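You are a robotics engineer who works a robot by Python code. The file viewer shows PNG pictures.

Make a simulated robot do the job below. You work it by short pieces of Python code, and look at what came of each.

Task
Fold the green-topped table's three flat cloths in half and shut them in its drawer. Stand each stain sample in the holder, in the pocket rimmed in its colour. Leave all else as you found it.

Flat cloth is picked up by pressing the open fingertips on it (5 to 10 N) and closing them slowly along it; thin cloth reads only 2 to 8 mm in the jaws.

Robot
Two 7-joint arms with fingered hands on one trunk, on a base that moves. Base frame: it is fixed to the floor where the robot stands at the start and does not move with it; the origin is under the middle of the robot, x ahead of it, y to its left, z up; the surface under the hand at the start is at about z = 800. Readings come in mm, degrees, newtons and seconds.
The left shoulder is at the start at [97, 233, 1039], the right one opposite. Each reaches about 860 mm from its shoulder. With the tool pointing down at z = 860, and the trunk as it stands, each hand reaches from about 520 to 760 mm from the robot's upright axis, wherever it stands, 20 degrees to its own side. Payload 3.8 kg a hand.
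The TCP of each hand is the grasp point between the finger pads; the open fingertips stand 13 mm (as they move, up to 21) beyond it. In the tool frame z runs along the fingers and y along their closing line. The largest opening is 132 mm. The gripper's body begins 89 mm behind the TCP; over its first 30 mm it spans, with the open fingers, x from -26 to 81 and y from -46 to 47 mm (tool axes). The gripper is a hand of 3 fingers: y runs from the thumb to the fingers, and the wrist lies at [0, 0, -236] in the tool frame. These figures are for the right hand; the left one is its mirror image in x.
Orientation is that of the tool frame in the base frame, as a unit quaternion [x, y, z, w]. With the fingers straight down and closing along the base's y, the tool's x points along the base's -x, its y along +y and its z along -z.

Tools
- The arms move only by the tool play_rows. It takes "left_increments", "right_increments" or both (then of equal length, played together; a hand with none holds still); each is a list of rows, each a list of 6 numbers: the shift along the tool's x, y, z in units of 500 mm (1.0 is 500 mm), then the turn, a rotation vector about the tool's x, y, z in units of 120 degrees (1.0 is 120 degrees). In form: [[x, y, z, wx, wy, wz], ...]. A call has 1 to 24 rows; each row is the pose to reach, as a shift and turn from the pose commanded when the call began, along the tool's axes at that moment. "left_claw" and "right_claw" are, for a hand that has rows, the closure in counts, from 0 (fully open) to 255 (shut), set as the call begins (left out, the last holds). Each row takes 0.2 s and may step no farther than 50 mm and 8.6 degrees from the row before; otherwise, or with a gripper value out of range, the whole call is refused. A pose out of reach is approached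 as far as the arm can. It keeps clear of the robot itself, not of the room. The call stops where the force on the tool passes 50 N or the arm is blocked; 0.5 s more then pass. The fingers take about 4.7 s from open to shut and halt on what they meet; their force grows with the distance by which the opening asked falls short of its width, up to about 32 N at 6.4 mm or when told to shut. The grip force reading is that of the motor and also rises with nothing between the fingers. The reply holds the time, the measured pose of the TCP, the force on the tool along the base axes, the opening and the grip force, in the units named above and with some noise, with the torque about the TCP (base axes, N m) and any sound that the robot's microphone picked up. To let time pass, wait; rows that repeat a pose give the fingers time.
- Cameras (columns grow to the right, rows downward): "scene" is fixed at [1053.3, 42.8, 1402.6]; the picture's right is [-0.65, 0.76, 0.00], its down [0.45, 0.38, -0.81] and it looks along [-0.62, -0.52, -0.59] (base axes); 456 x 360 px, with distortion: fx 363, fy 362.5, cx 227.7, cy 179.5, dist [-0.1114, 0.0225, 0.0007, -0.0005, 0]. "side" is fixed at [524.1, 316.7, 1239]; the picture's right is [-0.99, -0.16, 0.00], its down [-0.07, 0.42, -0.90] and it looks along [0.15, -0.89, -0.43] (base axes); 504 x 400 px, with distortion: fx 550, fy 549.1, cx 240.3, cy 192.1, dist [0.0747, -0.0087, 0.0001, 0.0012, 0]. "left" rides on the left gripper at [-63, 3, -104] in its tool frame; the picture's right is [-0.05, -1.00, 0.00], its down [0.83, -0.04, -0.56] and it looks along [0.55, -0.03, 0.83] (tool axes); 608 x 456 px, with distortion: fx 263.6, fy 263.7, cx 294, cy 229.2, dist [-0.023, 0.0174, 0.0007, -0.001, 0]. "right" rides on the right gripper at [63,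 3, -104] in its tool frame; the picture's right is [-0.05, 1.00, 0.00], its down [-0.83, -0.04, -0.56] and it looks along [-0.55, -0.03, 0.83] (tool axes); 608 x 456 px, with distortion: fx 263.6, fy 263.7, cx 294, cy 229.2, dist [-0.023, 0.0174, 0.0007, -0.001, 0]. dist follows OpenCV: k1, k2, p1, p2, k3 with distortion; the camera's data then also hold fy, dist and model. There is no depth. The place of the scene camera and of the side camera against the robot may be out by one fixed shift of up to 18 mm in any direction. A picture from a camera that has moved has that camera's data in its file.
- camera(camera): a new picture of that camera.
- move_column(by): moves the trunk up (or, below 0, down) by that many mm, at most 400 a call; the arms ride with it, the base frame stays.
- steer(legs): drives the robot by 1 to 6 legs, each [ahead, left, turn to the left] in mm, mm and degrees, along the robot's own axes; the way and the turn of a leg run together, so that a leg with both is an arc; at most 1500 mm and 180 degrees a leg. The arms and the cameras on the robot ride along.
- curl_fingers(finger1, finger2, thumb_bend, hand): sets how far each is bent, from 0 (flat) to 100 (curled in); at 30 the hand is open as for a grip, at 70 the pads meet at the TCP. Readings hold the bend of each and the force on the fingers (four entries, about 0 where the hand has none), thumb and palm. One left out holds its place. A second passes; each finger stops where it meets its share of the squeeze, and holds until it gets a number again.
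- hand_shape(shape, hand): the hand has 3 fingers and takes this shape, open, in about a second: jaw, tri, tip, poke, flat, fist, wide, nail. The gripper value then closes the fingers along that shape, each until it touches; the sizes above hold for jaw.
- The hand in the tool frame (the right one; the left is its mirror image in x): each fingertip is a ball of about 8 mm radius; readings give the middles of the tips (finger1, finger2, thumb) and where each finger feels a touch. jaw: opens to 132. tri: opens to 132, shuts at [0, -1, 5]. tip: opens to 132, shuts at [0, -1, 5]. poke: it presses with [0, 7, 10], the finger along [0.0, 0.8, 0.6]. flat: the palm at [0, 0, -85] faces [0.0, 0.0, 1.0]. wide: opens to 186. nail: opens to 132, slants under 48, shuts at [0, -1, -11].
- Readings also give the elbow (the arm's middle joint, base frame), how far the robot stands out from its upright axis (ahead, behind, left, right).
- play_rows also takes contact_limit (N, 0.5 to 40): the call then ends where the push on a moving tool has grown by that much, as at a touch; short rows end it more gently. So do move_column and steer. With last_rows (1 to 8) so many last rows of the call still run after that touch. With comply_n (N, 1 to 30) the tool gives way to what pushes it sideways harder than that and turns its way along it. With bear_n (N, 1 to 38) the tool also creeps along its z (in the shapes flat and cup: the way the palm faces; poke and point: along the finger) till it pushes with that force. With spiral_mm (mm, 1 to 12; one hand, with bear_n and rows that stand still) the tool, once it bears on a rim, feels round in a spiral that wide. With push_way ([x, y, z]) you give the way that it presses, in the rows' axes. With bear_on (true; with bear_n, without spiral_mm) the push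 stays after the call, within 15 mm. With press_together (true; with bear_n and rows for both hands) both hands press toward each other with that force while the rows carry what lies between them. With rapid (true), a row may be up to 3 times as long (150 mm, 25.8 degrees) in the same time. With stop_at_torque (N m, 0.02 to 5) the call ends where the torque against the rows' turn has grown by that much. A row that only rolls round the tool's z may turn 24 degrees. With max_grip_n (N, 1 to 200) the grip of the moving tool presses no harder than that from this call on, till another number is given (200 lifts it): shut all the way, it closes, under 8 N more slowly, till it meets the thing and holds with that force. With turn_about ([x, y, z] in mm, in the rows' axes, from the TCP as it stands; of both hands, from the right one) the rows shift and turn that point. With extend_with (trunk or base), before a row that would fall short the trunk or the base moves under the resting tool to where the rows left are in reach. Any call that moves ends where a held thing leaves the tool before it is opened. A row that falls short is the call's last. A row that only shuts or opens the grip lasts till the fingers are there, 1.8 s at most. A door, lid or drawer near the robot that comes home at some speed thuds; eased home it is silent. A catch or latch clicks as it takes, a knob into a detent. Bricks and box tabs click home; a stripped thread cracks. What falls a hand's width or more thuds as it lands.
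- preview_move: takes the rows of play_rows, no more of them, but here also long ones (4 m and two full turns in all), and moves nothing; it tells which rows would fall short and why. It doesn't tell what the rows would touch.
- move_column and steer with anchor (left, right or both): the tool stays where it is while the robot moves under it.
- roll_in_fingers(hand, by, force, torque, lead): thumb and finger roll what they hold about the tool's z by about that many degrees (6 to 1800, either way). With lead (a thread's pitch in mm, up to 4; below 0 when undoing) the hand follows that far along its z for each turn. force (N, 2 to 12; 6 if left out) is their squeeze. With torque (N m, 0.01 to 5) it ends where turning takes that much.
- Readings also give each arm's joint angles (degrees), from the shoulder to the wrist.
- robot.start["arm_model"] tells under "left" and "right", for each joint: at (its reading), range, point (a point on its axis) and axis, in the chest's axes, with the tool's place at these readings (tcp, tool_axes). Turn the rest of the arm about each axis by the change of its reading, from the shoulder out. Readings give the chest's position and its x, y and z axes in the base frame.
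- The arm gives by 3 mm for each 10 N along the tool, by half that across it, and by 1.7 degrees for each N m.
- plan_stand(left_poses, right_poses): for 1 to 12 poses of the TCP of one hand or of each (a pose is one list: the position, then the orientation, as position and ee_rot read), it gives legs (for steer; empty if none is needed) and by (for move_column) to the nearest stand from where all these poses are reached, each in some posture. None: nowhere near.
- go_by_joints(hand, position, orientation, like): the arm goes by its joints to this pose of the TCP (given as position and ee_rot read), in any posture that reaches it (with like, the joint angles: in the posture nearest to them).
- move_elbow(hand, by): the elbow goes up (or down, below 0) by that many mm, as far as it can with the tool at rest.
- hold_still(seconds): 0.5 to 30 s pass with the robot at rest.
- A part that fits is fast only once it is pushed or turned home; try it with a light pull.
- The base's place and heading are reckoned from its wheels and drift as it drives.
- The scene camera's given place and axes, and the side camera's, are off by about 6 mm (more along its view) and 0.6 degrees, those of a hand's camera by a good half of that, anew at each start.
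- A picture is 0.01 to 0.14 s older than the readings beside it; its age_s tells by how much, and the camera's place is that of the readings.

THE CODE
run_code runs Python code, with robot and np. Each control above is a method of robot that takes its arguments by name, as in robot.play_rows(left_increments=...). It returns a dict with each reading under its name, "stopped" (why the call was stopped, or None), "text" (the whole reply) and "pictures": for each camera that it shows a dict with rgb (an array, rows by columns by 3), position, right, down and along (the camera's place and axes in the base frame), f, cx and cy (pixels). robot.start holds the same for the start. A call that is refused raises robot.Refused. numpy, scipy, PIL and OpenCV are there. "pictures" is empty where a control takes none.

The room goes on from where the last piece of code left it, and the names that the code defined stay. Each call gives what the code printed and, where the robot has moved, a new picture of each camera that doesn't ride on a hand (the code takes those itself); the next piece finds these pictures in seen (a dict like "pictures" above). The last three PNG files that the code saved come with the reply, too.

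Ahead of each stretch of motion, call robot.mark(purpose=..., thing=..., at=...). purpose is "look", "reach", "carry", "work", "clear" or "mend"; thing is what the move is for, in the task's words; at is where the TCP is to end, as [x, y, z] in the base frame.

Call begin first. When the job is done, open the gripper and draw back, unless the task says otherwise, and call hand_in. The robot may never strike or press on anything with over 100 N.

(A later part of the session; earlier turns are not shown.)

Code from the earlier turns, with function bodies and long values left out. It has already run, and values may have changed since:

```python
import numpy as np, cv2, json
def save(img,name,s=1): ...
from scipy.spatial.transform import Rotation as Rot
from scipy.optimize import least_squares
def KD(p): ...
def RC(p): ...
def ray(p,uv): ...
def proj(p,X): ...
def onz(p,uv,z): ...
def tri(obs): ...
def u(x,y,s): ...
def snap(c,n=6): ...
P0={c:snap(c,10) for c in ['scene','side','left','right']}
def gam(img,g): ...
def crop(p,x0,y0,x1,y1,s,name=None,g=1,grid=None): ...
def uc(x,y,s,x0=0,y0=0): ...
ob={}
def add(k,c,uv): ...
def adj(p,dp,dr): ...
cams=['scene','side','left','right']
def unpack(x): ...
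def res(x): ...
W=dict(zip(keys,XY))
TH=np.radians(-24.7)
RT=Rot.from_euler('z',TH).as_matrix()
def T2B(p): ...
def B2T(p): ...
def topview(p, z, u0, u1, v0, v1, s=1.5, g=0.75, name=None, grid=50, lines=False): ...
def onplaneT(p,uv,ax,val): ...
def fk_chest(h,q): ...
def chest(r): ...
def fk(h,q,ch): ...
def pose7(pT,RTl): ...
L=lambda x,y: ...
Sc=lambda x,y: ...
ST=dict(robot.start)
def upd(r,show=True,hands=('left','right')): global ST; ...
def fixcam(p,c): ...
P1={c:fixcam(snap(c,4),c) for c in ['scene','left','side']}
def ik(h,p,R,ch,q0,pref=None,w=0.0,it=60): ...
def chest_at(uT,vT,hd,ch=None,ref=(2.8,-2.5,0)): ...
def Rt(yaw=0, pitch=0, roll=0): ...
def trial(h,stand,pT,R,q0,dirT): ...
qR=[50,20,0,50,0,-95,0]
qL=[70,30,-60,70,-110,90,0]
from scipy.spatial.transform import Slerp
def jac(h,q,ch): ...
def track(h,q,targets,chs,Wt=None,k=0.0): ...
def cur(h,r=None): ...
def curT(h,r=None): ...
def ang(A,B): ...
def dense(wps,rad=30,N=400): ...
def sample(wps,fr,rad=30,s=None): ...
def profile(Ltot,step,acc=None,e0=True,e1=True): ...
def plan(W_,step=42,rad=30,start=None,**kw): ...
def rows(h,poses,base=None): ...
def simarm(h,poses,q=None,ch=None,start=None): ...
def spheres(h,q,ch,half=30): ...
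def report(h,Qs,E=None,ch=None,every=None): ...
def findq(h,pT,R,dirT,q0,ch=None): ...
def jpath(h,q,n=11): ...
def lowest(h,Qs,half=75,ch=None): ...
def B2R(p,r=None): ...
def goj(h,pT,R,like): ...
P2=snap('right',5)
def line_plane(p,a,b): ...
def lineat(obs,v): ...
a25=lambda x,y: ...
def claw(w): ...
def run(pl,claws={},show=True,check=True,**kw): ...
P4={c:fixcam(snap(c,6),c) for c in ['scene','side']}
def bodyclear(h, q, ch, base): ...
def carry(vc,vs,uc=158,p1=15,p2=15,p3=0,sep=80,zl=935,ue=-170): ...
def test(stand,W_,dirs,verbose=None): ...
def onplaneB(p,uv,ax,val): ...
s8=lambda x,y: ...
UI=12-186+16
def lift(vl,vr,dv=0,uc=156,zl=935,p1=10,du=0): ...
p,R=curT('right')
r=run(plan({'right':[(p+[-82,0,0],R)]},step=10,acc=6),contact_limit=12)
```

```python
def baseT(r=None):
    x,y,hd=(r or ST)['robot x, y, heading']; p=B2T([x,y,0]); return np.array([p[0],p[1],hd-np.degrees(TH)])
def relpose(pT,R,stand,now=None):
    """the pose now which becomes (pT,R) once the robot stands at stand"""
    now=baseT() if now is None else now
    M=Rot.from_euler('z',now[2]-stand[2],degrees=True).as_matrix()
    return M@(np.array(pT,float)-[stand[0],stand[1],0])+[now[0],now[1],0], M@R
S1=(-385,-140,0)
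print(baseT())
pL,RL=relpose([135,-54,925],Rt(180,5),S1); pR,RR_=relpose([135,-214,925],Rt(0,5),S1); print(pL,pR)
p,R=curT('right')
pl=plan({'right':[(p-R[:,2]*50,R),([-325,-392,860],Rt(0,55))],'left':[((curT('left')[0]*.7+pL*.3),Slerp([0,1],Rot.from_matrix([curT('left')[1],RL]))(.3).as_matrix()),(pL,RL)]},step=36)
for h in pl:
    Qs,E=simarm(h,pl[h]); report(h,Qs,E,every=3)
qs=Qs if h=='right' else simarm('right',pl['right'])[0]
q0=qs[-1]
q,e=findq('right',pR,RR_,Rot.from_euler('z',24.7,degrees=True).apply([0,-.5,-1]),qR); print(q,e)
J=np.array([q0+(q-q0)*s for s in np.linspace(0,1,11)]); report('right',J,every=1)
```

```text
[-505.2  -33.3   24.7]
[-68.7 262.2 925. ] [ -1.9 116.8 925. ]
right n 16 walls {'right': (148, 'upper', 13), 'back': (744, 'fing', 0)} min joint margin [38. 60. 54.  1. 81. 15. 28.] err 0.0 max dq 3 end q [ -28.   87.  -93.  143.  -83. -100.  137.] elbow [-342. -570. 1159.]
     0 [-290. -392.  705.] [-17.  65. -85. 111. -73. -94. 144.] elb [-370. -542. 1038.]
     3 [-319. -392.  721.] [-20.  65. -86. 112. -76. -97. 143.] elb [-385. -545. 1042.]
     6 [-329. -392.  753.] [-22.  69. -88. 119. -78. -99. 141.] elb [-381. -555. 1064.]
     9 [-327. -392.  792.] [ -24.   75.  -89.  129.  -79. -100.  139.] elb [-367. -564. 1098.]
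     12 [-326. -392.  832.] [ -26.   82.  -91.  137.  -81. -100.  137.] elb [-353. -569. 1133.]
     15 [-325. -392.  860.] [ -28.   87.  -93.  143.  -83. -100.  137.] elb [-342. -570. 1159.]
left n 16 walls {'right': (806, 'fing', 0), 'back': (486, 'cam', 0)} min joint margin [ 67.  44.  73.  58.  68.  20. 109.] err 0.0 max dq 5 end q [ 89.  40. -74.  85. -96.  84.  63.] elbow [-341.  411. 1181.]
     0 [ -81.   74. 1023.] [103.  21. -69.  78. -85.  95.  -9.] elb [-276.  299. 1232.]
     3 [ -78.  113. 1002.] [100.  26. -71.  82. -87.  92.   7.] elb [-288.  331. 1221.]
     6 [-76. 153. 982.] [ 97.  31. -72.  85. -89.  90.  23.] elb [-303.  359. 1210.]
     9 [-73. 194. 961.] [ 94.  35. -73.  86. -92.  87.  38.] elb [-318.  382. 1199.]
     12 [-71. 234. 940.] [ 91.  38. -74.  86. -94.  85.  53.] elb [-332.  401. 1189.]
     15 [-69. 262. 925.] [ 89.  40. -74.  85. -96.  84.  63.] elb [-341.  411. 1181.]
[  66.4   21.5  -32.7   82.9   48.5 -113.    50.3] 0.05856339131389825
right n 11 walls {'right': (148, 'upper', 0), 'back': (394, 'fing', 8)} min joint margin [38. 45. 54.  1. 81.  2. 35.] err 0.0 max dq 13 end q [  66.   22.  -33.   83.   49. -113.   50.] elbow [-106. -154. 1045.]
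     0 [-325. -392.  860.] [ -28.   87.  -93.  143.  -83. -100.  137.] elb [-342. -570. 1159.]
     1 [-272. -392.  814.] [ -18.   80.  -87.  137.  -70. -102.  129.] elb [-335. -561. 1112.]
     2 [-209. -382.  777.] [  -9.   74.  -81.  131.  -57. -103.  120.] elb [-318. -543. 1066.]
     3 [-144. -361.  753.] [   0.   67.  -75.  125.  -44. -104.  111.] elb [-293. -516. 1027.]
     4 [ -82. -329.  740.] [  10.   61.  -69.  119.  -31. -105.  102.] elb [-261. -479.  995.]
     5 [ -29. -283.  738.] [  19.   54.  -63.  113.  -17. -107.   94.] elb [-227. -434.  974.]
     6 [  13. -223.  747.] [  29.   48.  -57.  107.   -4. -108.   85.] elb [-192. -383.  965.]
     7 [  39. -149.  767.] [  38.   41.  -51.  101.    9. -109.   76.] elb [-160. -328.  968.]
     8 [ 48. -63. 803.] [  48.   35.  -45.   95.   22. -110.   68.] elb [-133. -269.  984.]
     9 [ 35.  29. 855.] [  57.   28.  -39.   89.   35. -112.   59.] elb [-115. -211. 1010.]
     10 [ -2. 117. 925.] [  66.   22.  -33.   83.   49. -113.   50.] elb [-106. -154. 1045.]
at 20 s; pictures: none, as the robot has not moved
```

```python
p,R=curT('right')
PRE_R=np.array([140,-214,915.])
WR=[(p-R[:,2]*48,R),([-322,-410,835],Rt(0,62)),([-150,-410,855],Rt(0,55)),([20,-330,900],Rt(0,28)),(PRE_R,Rt(0,5))]
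pl=plan({'right':WR},step=42,rad=35)
Qs,E=simarm('right',pl['right']); report('right',Qs,E,every=2)
print([round(min(np.hypot(max(0,abs(c[0]+250)-14),max(0,c[2]-790))-r for c,r,n in spheres('right',q,chest(ST),26))) for q in Qs])
q=Qs[-1]; b0=baseT()
for s in np.linspace(0,1,11):
    st=b0+(np.array(S1)-b0)*s; ch=chest_at(*st,ch=chest(ST))
    q=track('right',q,[(T2B(PRE_R),RT@Rt(0,5))],[ch])[-1]
print(q,B2T(fk('right',q,ch)[2][3]))
```

```text
right n 19 walls {'right': (150, 'upper', 4), 'back': (304, 'fing', 18)} min joint margin [10.  0. 58.  0. 82. 13.  0.] err 160.5 max dq 32 end q [-56. 146.   6.  74. -12.  43. 172.] elbow [-140. -358. 1322.]
     0 [-300. -392.  711.] [-18.  65. -85. 111. -74. -95. 144.] elb [-375. -543. 1040.]
     2 [-326. -399.  768.] [ -23.   71.  -88.  121.  -80. -100.  142.] elb [-377. -559. 1076.]
     4 [-306. -409.  832.] [ -25.   83.  -89.  133.  -82. -101.  142.] elb [-346. -568. 1136.]
     6 [-231. -410.  846.] [-18.  96. -85. 141. -69. -92. 145.] elb [-294. -556. 1191.]
     8 [-153. -406.  856.] [-34. 108. -50. 144. -50. -77. 149.] elb [-265. -534. 1252.]
     10 [ -81. -378.  873.] [-49. 140. -24. 143. -29. -65. 171.] elb [-166. -402. 1330.]
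     12 [ -12. -357.  886.] [-33. 146. -23. 132. -16. -30. 172.] elb [-184. -371. 1380.]
     14 [  52. -358.  888.] [-36. 146. -14. 111. -12.  -0. 172.] elb [-175. -366. 1372.]
     16 [ 101. -358.  898.] [-48. 146.  -2.  88. -11.  27. 172.] elb [-153. -360. 1344.]
     18 [ 121. -360.  908.] [-56. 146.   6.  74. -12.  43. 172.] elb [-140. -358. 1322.]
[9, 30, 35, 47, 43, 20, 20, 34, 46, 76, 111, 148, 183, 216, 247, 277, 305, 326, 333]
[-48.8 200.6  24.   70.5  -4.9  44.8 201.2] [-112.1 -294.9 1321.6]
at 20 s; pictures: none, as the robot has not moved
```

```python
def clear_all(h,Qs,half=33,ch=None):
    ch=ch or chest(ST); m=1e9
    for q in Qs:
        for c,r,n in spheres(h,q,ch,half):
            d1=np.hypot(max(0,-c[0]),max(0,c[2]-806))-r
            d2=np.linalg.norm([max(0,-262-c[0]),max(0,c[2]-790),max(0,c[1]+120,-660-c[1])])-r
            d3=np.linalg.norm([max(0,315-c[0]),max(0,c[2]-875)])-r
            m=min(m,d1,d2,d3)
    return m
p,R=curT('right')
for sw,pit in [([-322,-410,850],62),([-220,-440,880],62),([-150,-460,900],62),([-120,-460,930],65),([-60,-460,930],60)]:
    WR=[(p-R[:,2]*50,R),([-325,-415,850],Rt(0,62))]+([(sw,Rt(0,pit))] if sw[0]>-300 else [])
    pl=plan({'right':WR},step=42,rad=35)
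    Qs,E=simarm('right',pl['right']); print(sw,pit); report('right',Qs,E)
    for endp,ep in (([140,-214,930],5),([130,-214,960],15)):
      for d in ([0,-.3,-1],[0,-1,-.3]):
        q,e=findq('right',endp,Rt(0,ep),d,qR)
        J=np.array([Qs[-1]+(q-Qs[-1])*s for s in np.linspace(0,1,15)])
        zs=[fk('right',x,chest(ST))[0][2] for x in J]
        print('   ',endp,q.round(),'e%.0f'%e,'clear %.0f'%clear_all('right',J),'zmin %.0f'%min(zs))
```

```text
[-322, -410, 850] 62
right n 6 walls {'right': (147, 'upper', 5), 'back': (754, 'fing', 0)} min joint margin [38. 64. 56. 10. 78. 10. 28.] err 0.0 max dq 7 end q [ -28.   83.  -91.  134.  -86. -105.  142.] elbow [-355. -571. 1143.]
    [140, -214, 930] [  47.   50.   -5.   81.   49. -113.   34.] e0 clear -22 zmin 799
    [140, -214, 930] [ 53.  67. -31.  82.  72. -97.  44.] e0 clear -28 zmin 773
    [130, -214, 960] [  41.   51.   -0.   96.   46. -113.   39.] e0 clear -15 zmin 806
    [130, -214, 960] [ 47.  71. -25.  96.  68. -94.  51.] e0 clear -22 zmin 783
[-220, -440, 880] 62
right n 9 walls {'right': (148, 'upper', 4), 'back': (674, 'fing', 8)} min joint margin [39. 44. 57.  4. 80. 12. 19.] err 0.0 max dq 7 end q [-20. 103. -86. 140. -73. -95. 153.] elbow [-283. -548. 1229.]
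    [140, -214, 930] [  47.   50.   -5.   81.   49. -113.   34.] e0 clear 20 zmin 863
    [140, -214, 930] [ 53.  67. -31.  82.  72. -97.  44.] e0 clear 1 zmin 843
    [130, -214, 960] [  41.   51.   -0.   96.   46. -113.   39.] e0 clear 24 zmin 866
    [130, -214, 960] [ 47.  71. -25.  96.  68. -94.  51.] e0 clear 9 zmin 850
[-150, -460, 900] 62
right n 11 walls {'right': (148, 'upper', 4), 'back': (604, 'fing', 10)} min joint margin [39. 32. 57.  4. 80. 12.  9.] err 0.0 max dq 7 end q [-15. 115. -81. 139. -64. -85. 163.] elbow [-257. -519. 1286.]
    [140, -214, 930] [  47.   50.   -5.   81.   49. -113.   34.] e0 clear 57 zmin 898
    [140, -214, 930] [ 53.  67. -31.  82.  72. -97.  44.] e0 clear 35 zmin 874
    [130, -214, 960] [  41.   51.   -0.   96.   46. -113.   39.] e0 clear 59 zmin 899
    [130, -214, 960] [ 47.  71. -25.  96.  68. -94.  51.] e0 clear 47 zmin 895
[-120, -460, 930] 65
right n 12 walls {'right': (148, 'upper', 4), 'back': (576, 'fing', 11)} min joint margin [39. 26. 57.  2. 80. 11.  5.] err 0.0 max dq 7 end q [-13. 121. -79. 141. -62. -84. 167.] elbow [-251. -503. 1314.]
    [140, -214, 930] [  47.   50.   -5.   81.   49. -113.   34.] e0 clear 81 zmin 915
    [140, -214, 930] [ 53.  67. -31.  82.  72. -97.  44.] e0 clear 50 zmin 886
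    [130, -214, 960] [  41.   51.   -0.   96.   46. -113.   39.] e0 clear 83 zmin 930
    [130, -214, 960] [ 47.  71. -25.  96.  68. -94.  51.] e0 clear 69 zmin 911
[-60, -460, 930] 60
right n 13 walls {'right': (148, 'upper', 4), 'back': (513, 'fing', 12)} min joint margin [39. 19. 57.  1. 80. 12.  2.] err 0.0 max dq 7 end q [ -6. 128. -72. 137. -52. -66. 170.] elbow [-251. -482. 1346.]
    [140, -214, 930] [  47.   50.   -5.   81.   49. -113.   34.] e0 clear 93 zmin 924
    [140, -214, 930] [ 53.  67. -31.  82.  72. -97.  44.] e0 clear 67 zmin 904
    [130, -214, 960] [  41.   51.   -0.   96.   46. -113.   39.] e0 clear 92 zmin 930
    [130, -214, 960] [ 47.  71. -25.  96.  68. -94.  51.] e0 clear 90 zmin 930
at 20 s; pictures: none, as the robot has not moved
```

```python
robot.mark(purpose='clear',thing='drawer handle',at=list(T2B([-150,-460,905])))
r=upd(robot.play_rows(right_increments=[[0]*6],right_claw=claw(32)),hands=['right'])
p,R=curT('right'); l0,LR0=curT('left')
pL,RL=relpose([140,-54,925],Rt(180,5),S1); sl=Slerp([0,1],Rot.from_matrix([LR0,RL]))
pl=plan({'right':[(p-R[:,2]*52,R),([-330,-415,860],Rt(0,62)),([-150,-460,905],Rt(0,62))],
         'left':[(l0+(pL-l0)*s,sl(s).as_matrix()) for s in(.14,.5,1)]},step=34,rad=25,acc=12)
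for h in pl:
    Qs,E=simarm(h,pl[h]); report(h,Qs,E); print([round(clear_all(h,[q],28)) for q in Qs])
print(robot.preview_move(**{h+'_increments':rows(h,pl[h]) for h in pl})['text'])
```

```text
t 21.7 stopped: None | base [2.8, -2.5, 0.0] chest [-14.1, -0.0, 1180.5] pitch 8.1 out [520.0, 280.0, 300.0, 590.0] trunk [-478.0, 4.0]
  right T [-285.8 -391.7  703.4] F [-0.3  0.5  0. ] w 32.0 g 0.0 elb [-369.2 -541.3 1037.8] q [-16.7, 65.5, -84.4, 110.7, -72.2, -93.3, 144.4]
right n 18 walls {'right': (148, 'upper', 8), 'back': (604, 'fing', 17)} min joint margin [37. 31. 56.  3. 77. 10.  8.] err 0.0 max dq 4 end q [-15. 116. -81. 140. -64. -85. 164.] elbow [-256. -516. 1291.]
[2, 16, 34, 42, 42, 47, 60, 70, 71, 61, 51, 50, 56, 61, 67, 72, 76, 77]
left n 18 walls {'right': (804, 'fing', 0), 'back': (486, 'cam', 0)} min joint margin [ 67.  44.  73.  59.  68.  20. 110.] err 0.0 max dq 5 end q [ 89.  40. -74.  83. -96.  84.  62.] elbow [-339.  409. 1181.]
[213, 209, 202, 195, 188, 181, 174, 168, 161, 154, 148, 142, 135, 129, 123, 117, 114, 113]
every row is in reach
left fingertips at the last pose, as now bent (base frame): [[455.0, 96.0, 914.0], [455.0, 72.0, 914.0], [603.0, 84.0, 928.0]]
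right fingertips at the last pose, as now bent (base frame): [[165.0, -533.0, 924.0], [155.0, -555.0, 924.0], [138.0, -534.0, 882.0]]
at 22 s; pictures: scene, side
```

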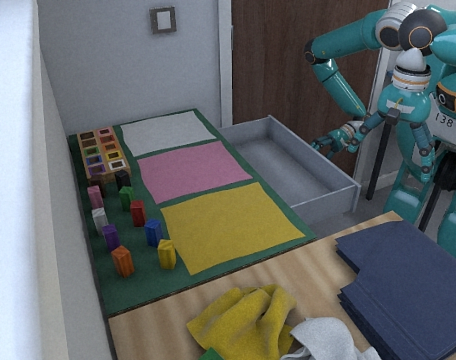

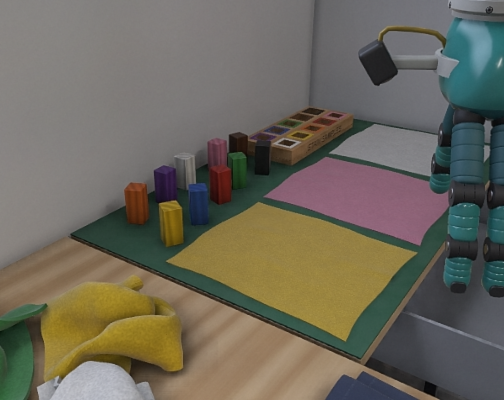

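```python
r=run(pl,{'right':56,'left':56},check=False)
assert not r['stopped']
PRE_R=np.array([140,-214,930.])
q,e=findq('right',PRE_R,Rt(0,5),[0,-.3,-1],qR); J=jpath('right',q,15); report('right',J); cl=clear_all('right',J,36); print(q,cl)
assert cl>40
robot.mark(purpose='reach',thing='yellow cloth',at=list(T2B([160,-214,815])))
r=goj('right',PRE_R,Rt(0,5),q)
print(r['left_fingertips'],r['right_fingertips'])
P5={c:fixcam(snap(c,4),c) for c in cams}
crop(P5['right'],0,0,608,456,2.5,'a.png',.6)
crop(P5['left'],0,0,608,456,2,'b.png',.7)
```

```text
t 25.8 stopped: None | base [2.8, -2.5, 0.0] chest [-14.0, -0.1, 1180.5] pitch 8.1 out [600.0, 280.0, 400.0, 610.0] trunk [-478.0, 4.0]
  right T [-151.9 -459.9  905.4] F [-0.4  0.4 -0.2] w 56.2 g 0.1 elb [-253.2 -513.3 1292. ] q [-20.9, 116.8, -75.5, 140.0, -64.1, -85.3, 164.7]
  left T [-64.5 264.2 925. ] F [ 0.2 -0.1 -0.4] w 55.0 g 0.0 elb [-339.4  407.9 1180.9] q [88.8, 39.7, -74.2, 82.8, -95.7, 83.9, 61.2]
right n 15 walls {'right': (181, 'upper', 3), 'back': (284, 'fing', 13)} min joint margin [ 45.  30.  72.   4. 100.   2.   7.] err 0.0 max dq 9 end q [  47.   50.   -5.   81.   49. -113.   34.] elbow [-117. -354. 1046.]
[  46.7   50.3   -5.    81.4   49.1 -113.    34.2] 62.172346943029765
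t 29.2 stopped: None | base [2.8, -2.5, 0.0] chest [-14.3, -0.0, 1180.6] pitch 8.1 out [600.0, 280.0, 400.0, 550.0] trunk [-478.0, 4.0]
  left T [-64.1 264.2 925.4] F [ 0.1 -0.  -0.7] w 55.0 g 0.0 elb [-339.4  407.9 1180.9] q [88.9, 39.7, -74.2, 82.9, -95.9, 83.9, 61.7]
  right T [ 139.4 -213.6  929.8] F [-0.3 -1.   0. ] w 56.2 g 0.1 elb [-115.3 -368.5 1062.2] q [47.3, 54.6, -10.9, 81.5, 55.5, -109.1, 37.2]
[[-11.8, 35.4, 5.3], [12.4, 36.2, 4.8], [-0.6, -37.3, 4.2]] [[11.1, 36.3, 5.3], [-11.3, 35.5, 4.7], [-0.2, -37.6, 4.0]]
at 29 s; pictures: scene, side, a.png, b.png
```

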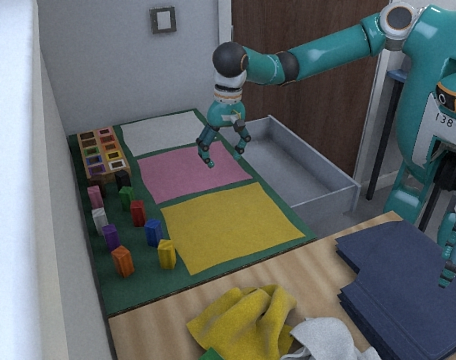

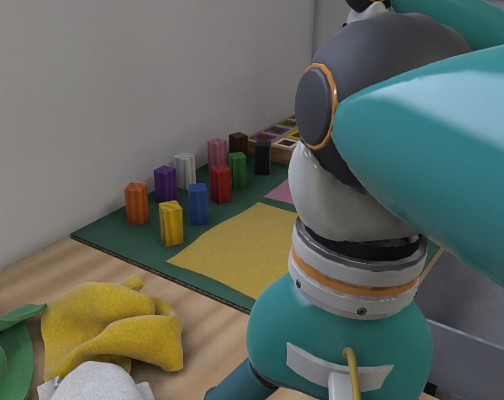

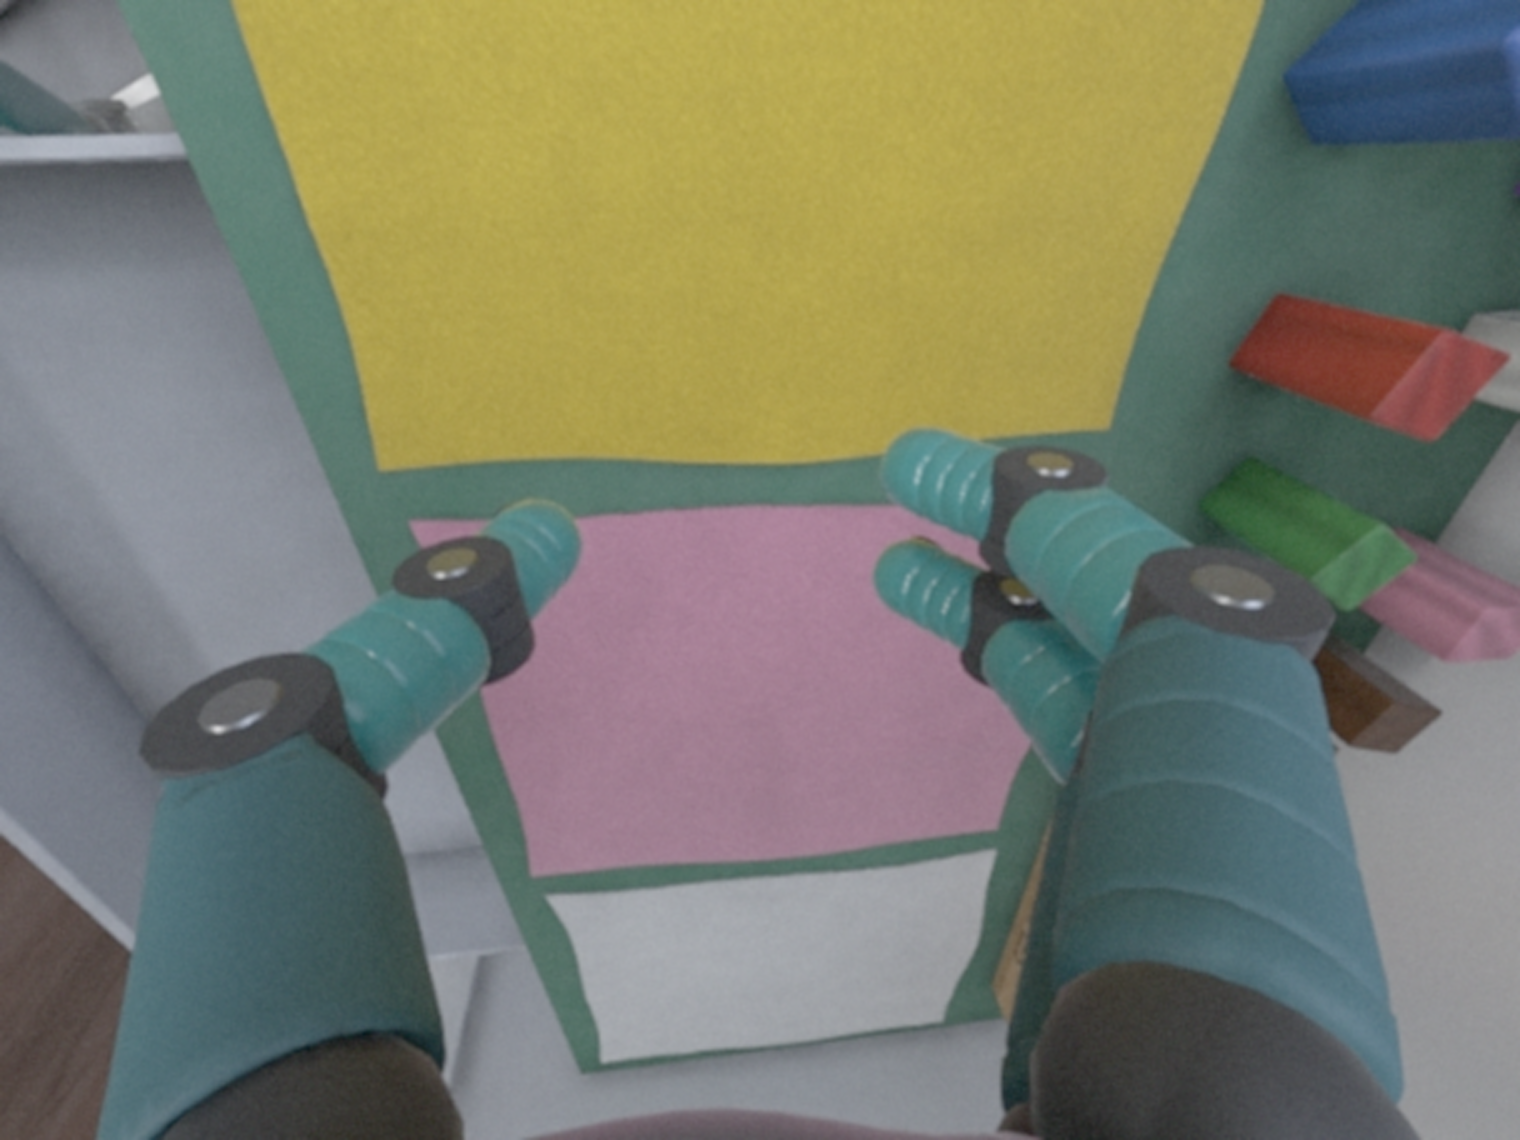

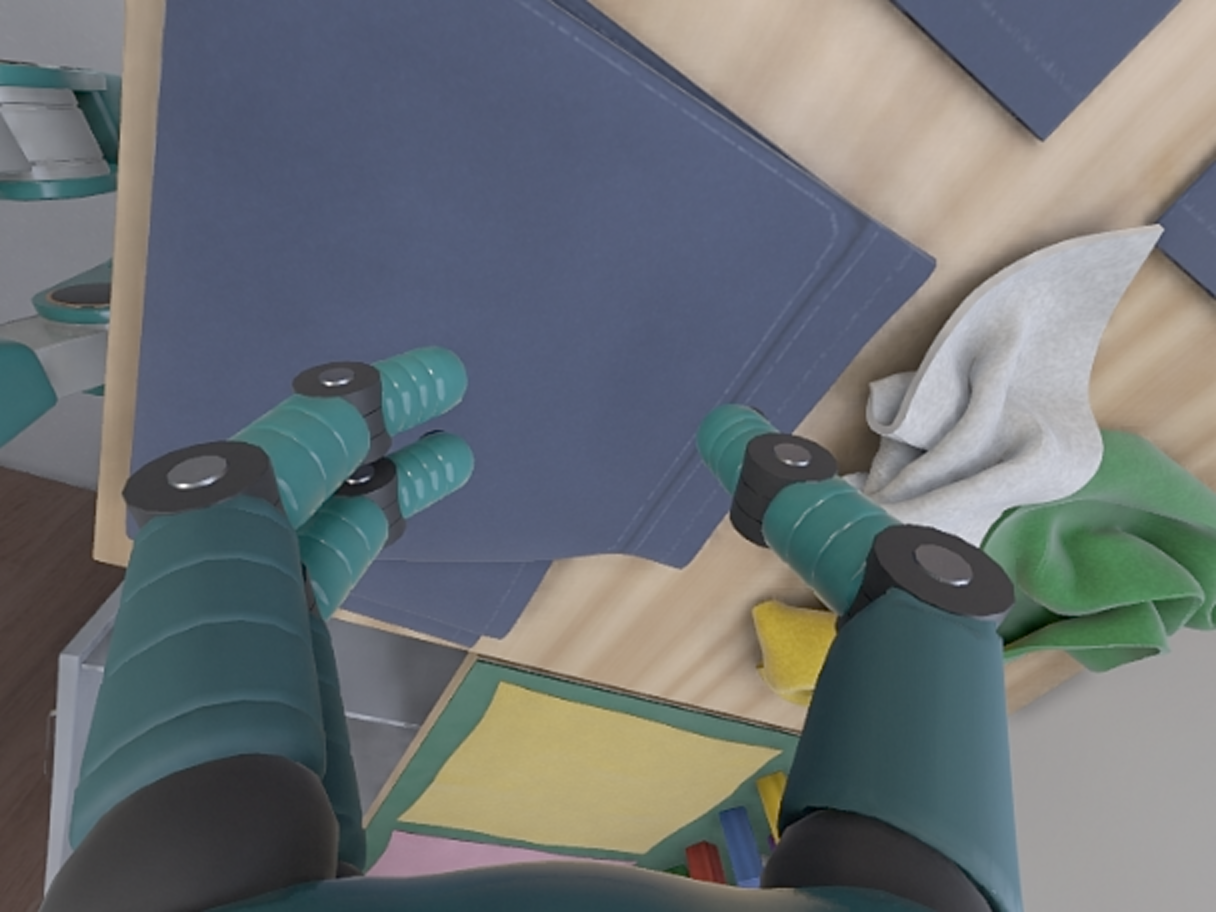

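```python
a2=lambda x,y:uc(x,y,2)
PICS={'scene':(P0['scene'],'scene'),'side':(P0['side'],'side'),'left':(P0['left'],'left'),'right':(P0['right'],'right'),'r2':(P2,'right'),'r5':(P5['right'],'right'),'l5':(P5['left'],'left')}
for k,uv in dict(tFR=(588,325),g1=(649,412),g4=(580,333)).items(): add(k,'scene',u(*uv,3))
for k,uv in dict(y4=(380,471),y3=(1110,429),p1=(409,521),p4=(533,877),p3=(996,829),g1=(543,895),g2=(997,849),g4=(600,1062),g3=(944,1019),tFR=(583,1074)).items(): add(k,'r5',a25(*uv))
for k,uv in dict(y1=(499,682),y2=(783,750),y3=(641,856),y4=(398,821),p1=(394,831),tFL=(477,660)).items(): add(k,'l5',a2(*uv))
for k,uv in dict(p4=(836,531),g1=(836,566),p3=(958,384),g2=(955,407),g4=(820,853),tFR=(809,893)).items(): add(k,'r2',a25(*uv))
def mount(p,m):
    # m: shift (3) and turn (3, deg) in the camera's own axes
    Rc=RC(p); return adj(p,Rc.T@m[:3],Rc.T@m[3:])
names=list(PICS); keys=list(ob); nP=len(names)
def unpack(x):
    sh=x[:3]; M={'left':x[3:9],'right':x[9:15]}; Q={}
    for i,n in enumerate(names):
        p,c=PICS[n]; e=x[16+6*i:22+6*i]
        Q[n]=adj(p,e[:3]+sh,e[3:]) if c in('scene','side') else adj(mount(p,M[c]),e[:3],e[3:])
    return Q,M,x[15],x[16+6*nP:].reshape(-1,2)
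def res(x):
    Q,M,z,XY=unpack(x); r=[]
    for k,xy in zip(keys,XY):
        for c,uv in ob[k].items(): r+=list((proj(Q[c],[*xy,z-(1.5 if k[0]=='t' else 0)])-uv)/0.5)
    r+=list(x[:3]/7)
    for m in M.values(): r+=list(m[:3]/2)+list(m[3:]/.25)
    for i,n in enumerate(names):
        e=x[16+6*i:22+6*i]; fx=n in('scene','side')
        r+=list(e[:3]/(4 if fx else 2.2))+list(e[3:]/(.4 if fx else .25))
    return np.array(r)
sol=least_squares(res,np.r_[np.zeros(15),802,np.zeros(6*nP),np.array([W[k] for k in keys]).ravel()],loss='soft_l1')
Q1,MNT,z1,XY=unpack(sol.x)
print('shift',sol.x[:3],'mount',{k:v.round(2).tolist() for k,v in MNT.items()},'z',z1,np.sqrt(np.mean(sol.fun**2)))
for i,n in enumerate(names): print(n,sol.x[16+6*i:22+6*i].round(2).tolist())
W1={k:B2T([*xy,z1]) for k,xy in zip(keys,XY)}
for k,v in W1.items(): print(k,v)
r5=Q1['r5']
for z in(755,765,775): print('z',z,'left wall',B2T(onz(r5,a25(100,137),z)),B2T(onz(r5,a25(100,163),z)),'right top',B2T(onz(r5,a25(480,952),z)),'front top',B2T(onz(r5,a25(60,870),z)))
for z in(670,680,690): print('z',z,'right floor',B2T(onz(r5,a25(445,851),z)),'front floor',B2T(onz(r5,a25(70,630),z)))
```

```text
shift [ 6.7 -2.  -5.3] mount {'left': [1.08, 0.44, -1.19, 0.09, -0.01, -0.19], 'right': [0.06, -0.1, 0.9, 0.08, 0.34, 0.11]} z 799.2162961560826 0.778155721830448
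scene [3.53, 4.47, 1.65, -0.24, -0.5, -0.47]
side [-1.11, -8.42, -4.24, 0.48, 0.16, 0.17]
left [0.27, -0.01, -0.34, 0.04, -0.05, 0.06]
right [-0.2, 0.15, -1.61, 0.05, -0.15, -0.03]
r2 [-0.38, 0.94, 1.3, -0.14, -0.06, 0.54]
r5 [-1.35, -0.95, -0.87, 0.01, -0.09, -0.14]
l5 [1.09, 0.05, 2.86, 0.03, 0.06, 0.06]
tFL [  0.5   0.8 799.2]
tBL [480.4   1.6 799.2]
y1 [ 24.3 -12.3 799.2]
y2 [303.3 -20.  799.2]
y3 [ 297.  -255.9  799.2]
y4 [  18.7 -247.5  799.2]
p1 [  22.  -269.3  799.2]
p2 [ 300.8 -277.1  799.2]
p3 [ 295.2 -511.6  799.2]
p4 [  17.7 -502.4  799.2]
g2 [ 299.  -532.1  799.2]
g3 [ 294.4 -764.7  799.2]
tFR [  -3.2 -779.7  799.2]
g1 [  19.5 -523.2  799.2]
g4 [  14.7 -757.2  799.2]
z 755 left wall [ -49.1 -143.2  755. ] [ -53.1 -150.1  755. ] right top [ -63.  -657.1  755. ] front top [-274.3 -504.7  755. ]
z 765 left wall [ -42.5 -143.6  765. ] [ -46.4 -150.2  765. ] right top [ -56.  -638.8  765. ] front top [-259.6 -492.   765. ]
z 775 left wall [ -36. -144.  775.] [ -39.8 -150.3  775. ] right top [ -49.  -620.6  775. ] front top [-244.9 -479.3  775. ]
z 670 right floor [-109.  -647.2  670. ] front floor [-262.1 -386.9  670. ]
z 680 right floor [-102.3 -633.6  680. ] front floor [-251.2 -380.5  680. ]
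z 690 right floor [ -95.7 -619.9  690. ] front floor [-240.3 -374.   690. ]
at 29 s; pictures: none, as the robot has not moved
```

```python
FIXT={}
for c in('scene','side'):
    q=Q1[c]; FIXT[c]=dict(position=B2T(q['position']),**{k:RT.T@q[k] for k in('right','down','along')})
def fixcam(p,c):
    if c in FIXT:
        q=dict(p); f=FIXT[c]; q['position']=T2B(f['position'])
        for k in('right','down','along'): q[k]=RT@f[k]
        return q
    return mount(p,MNT[c])
def look(c,n=4): return fixcam(snap(c,n),c)
def leg(stand):
    b=baseT(); th=np.radians(stand[2]-b[2])
    d=Rot.from_euler('z',-b[2],degrees=True).apply([stand[0]-b[0],stand[1]-b[1],0])[:2]
    if abs(th)>1e-4:
        V=np.array([[np.sin(th),-(1-np.cos(th))],[1-np.cos(th),np.sin(th)]])/th; d=np.linalg.solve(V,d)
    return [float(d[0]),float(d[1]),float(np.degrees(th))]
print(leg(S1))
robot.mark(purpose='reach',thing='yellow cloth',at=list(T2B([162,-54,815])))
r=upd(robot.steer(legs=[leg(S1)],anchor='right')); print(baseT())
P6={c:look(c) for c in cams}
crop(P6['right'],0,0,608,456,2.5,'a.png',.6)
crop(P6['left'],0,0,608,456,2.5,'b.png',.7)
```

```text
[95.35037698652023, -130.99599004396404, -24.7]
t 34.1 stopped: stopped in leg 1: the robot was blocked (the scanner: something stands in the base's way); the commanded pose is now the measured one | base [46.7, -85.8, -14.7] chest [32.4, -80.2, 1180.5] pitch 8.1 out [610.0, 280.0, 400.0, 450.0] trunk [-478.0, 4.0]
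  left T [ 73.2  86.1 925.3] F [ 0.2  0.1 -0.4] w 55.0 g 0.1 elb [-156.3  295.1 1181. ] q [88.9, 39.8, -74.2, 82.9, -95.9, 83.8, 61.7]
  right T [ 140.5 -217.2  929.9] F [-0.5 -0.6  0. ] w 56.2 g 0.0 elb [ -83.7 -399.  1046. ] q [59.6, 35.8, -23.6, 85.0, 50.5, -113.6, 45.7]
[-430.5  -90.6   10. ]
at 34 s; pictures: scene, side, a.png, b.png
```

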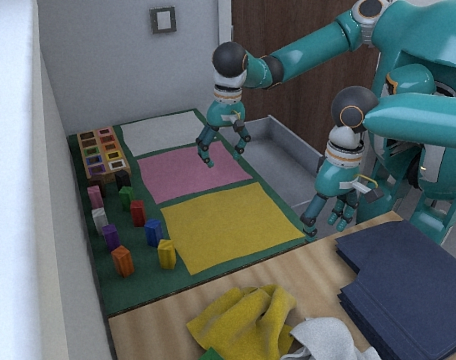

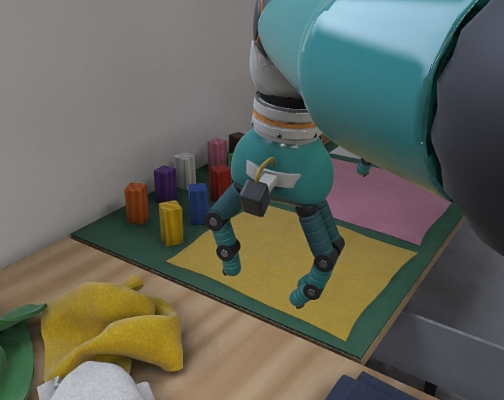

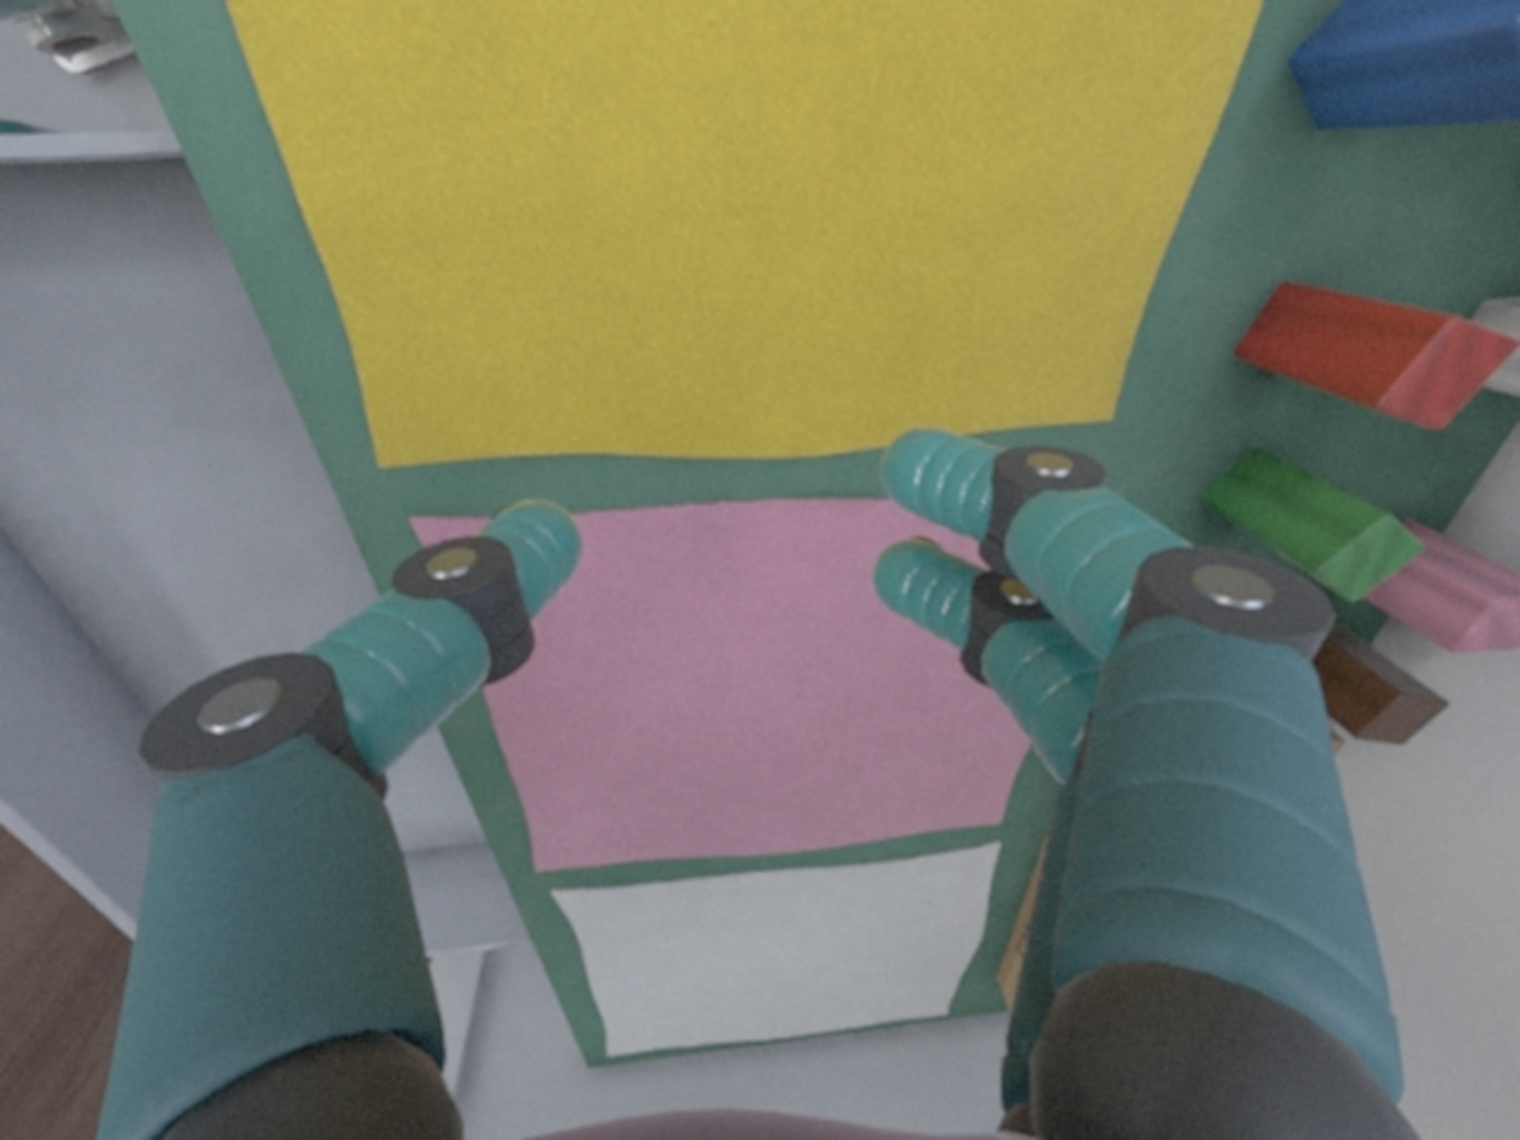

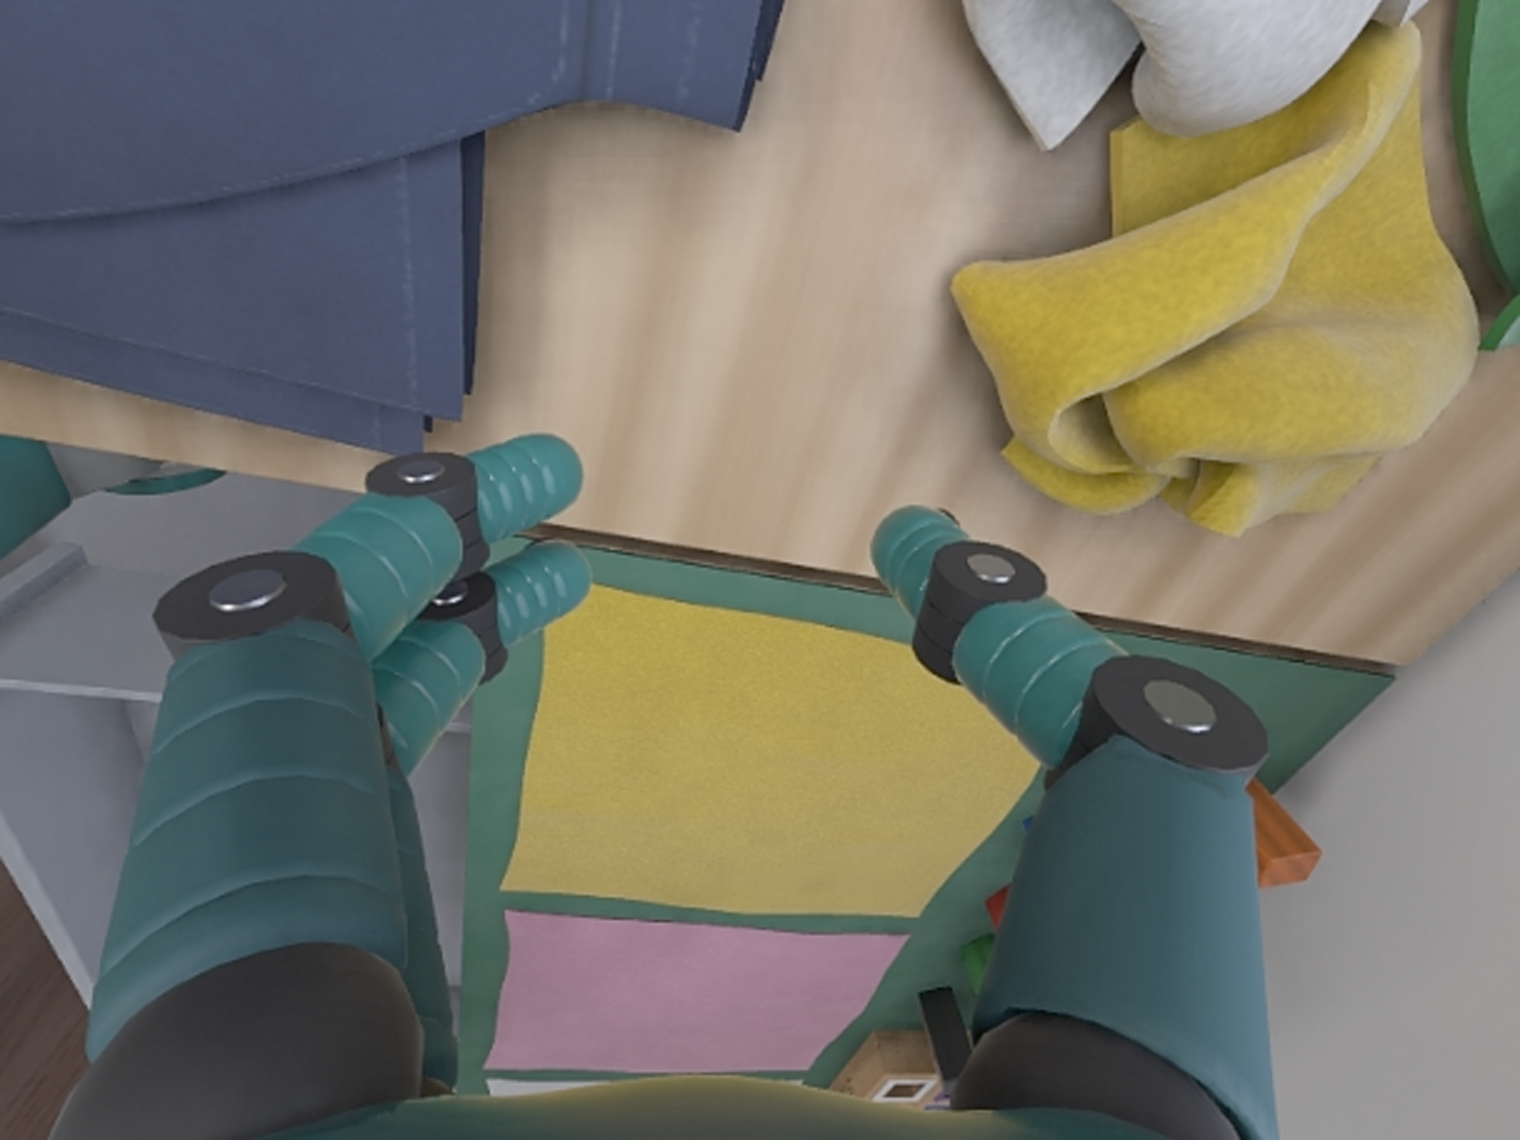

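```python
print(r['text'].split('\n')[0:3])
S1=(-392,-205,0)
print(leg(S1))
r=upd(robot.steer(legs=[leg(S1)],anchor='both')); print(baseT())
P6={c:look(c) for c in cams}
crop(P6['right'],0,0,608,456,2.5,'a.png',.6)
crop(P6['left'],0,0,608,456,2.5,'b.png',.7)
```

```text
['time: 34.1', 'left_position: [578.2, -135.8, 925.3]', 'left_ee_rot: [-0.612, 0.789, -0.035, 0.027]']
[28.452210945889753, -117.47757164119717, -10.0]
t 37.3 stopped: None | base [32.9, -207.9, -24.5] chest [21.0, -201.0, 1180.7] pitch 8.1 out [600.0, 280.0, 560.0, 310.0] trunk [-478.0, 4.0]
  left T [ 74.6  82.8 925. ] F [-0.   0.1 -0.6] w 55.0 g 0.1 elb [-160.7  282.9 1200.9] q [77.0, 73.0, -70.5, 105.2, -93.4, 79.7, 59.8]
  right T [ 141.7 -220.3  930. ] F [-0.2 -0.7 -0.1] w 56.2 g 0.1 elb [ -67.2 -427.7 1063.1] q [72.3, 12.8, -33.7, 71.9, 44.9, -111.1, 51.4]
[-392.  -207.3    0.2]
at 37 s; pictures: scene, side, a.png, b.png
```

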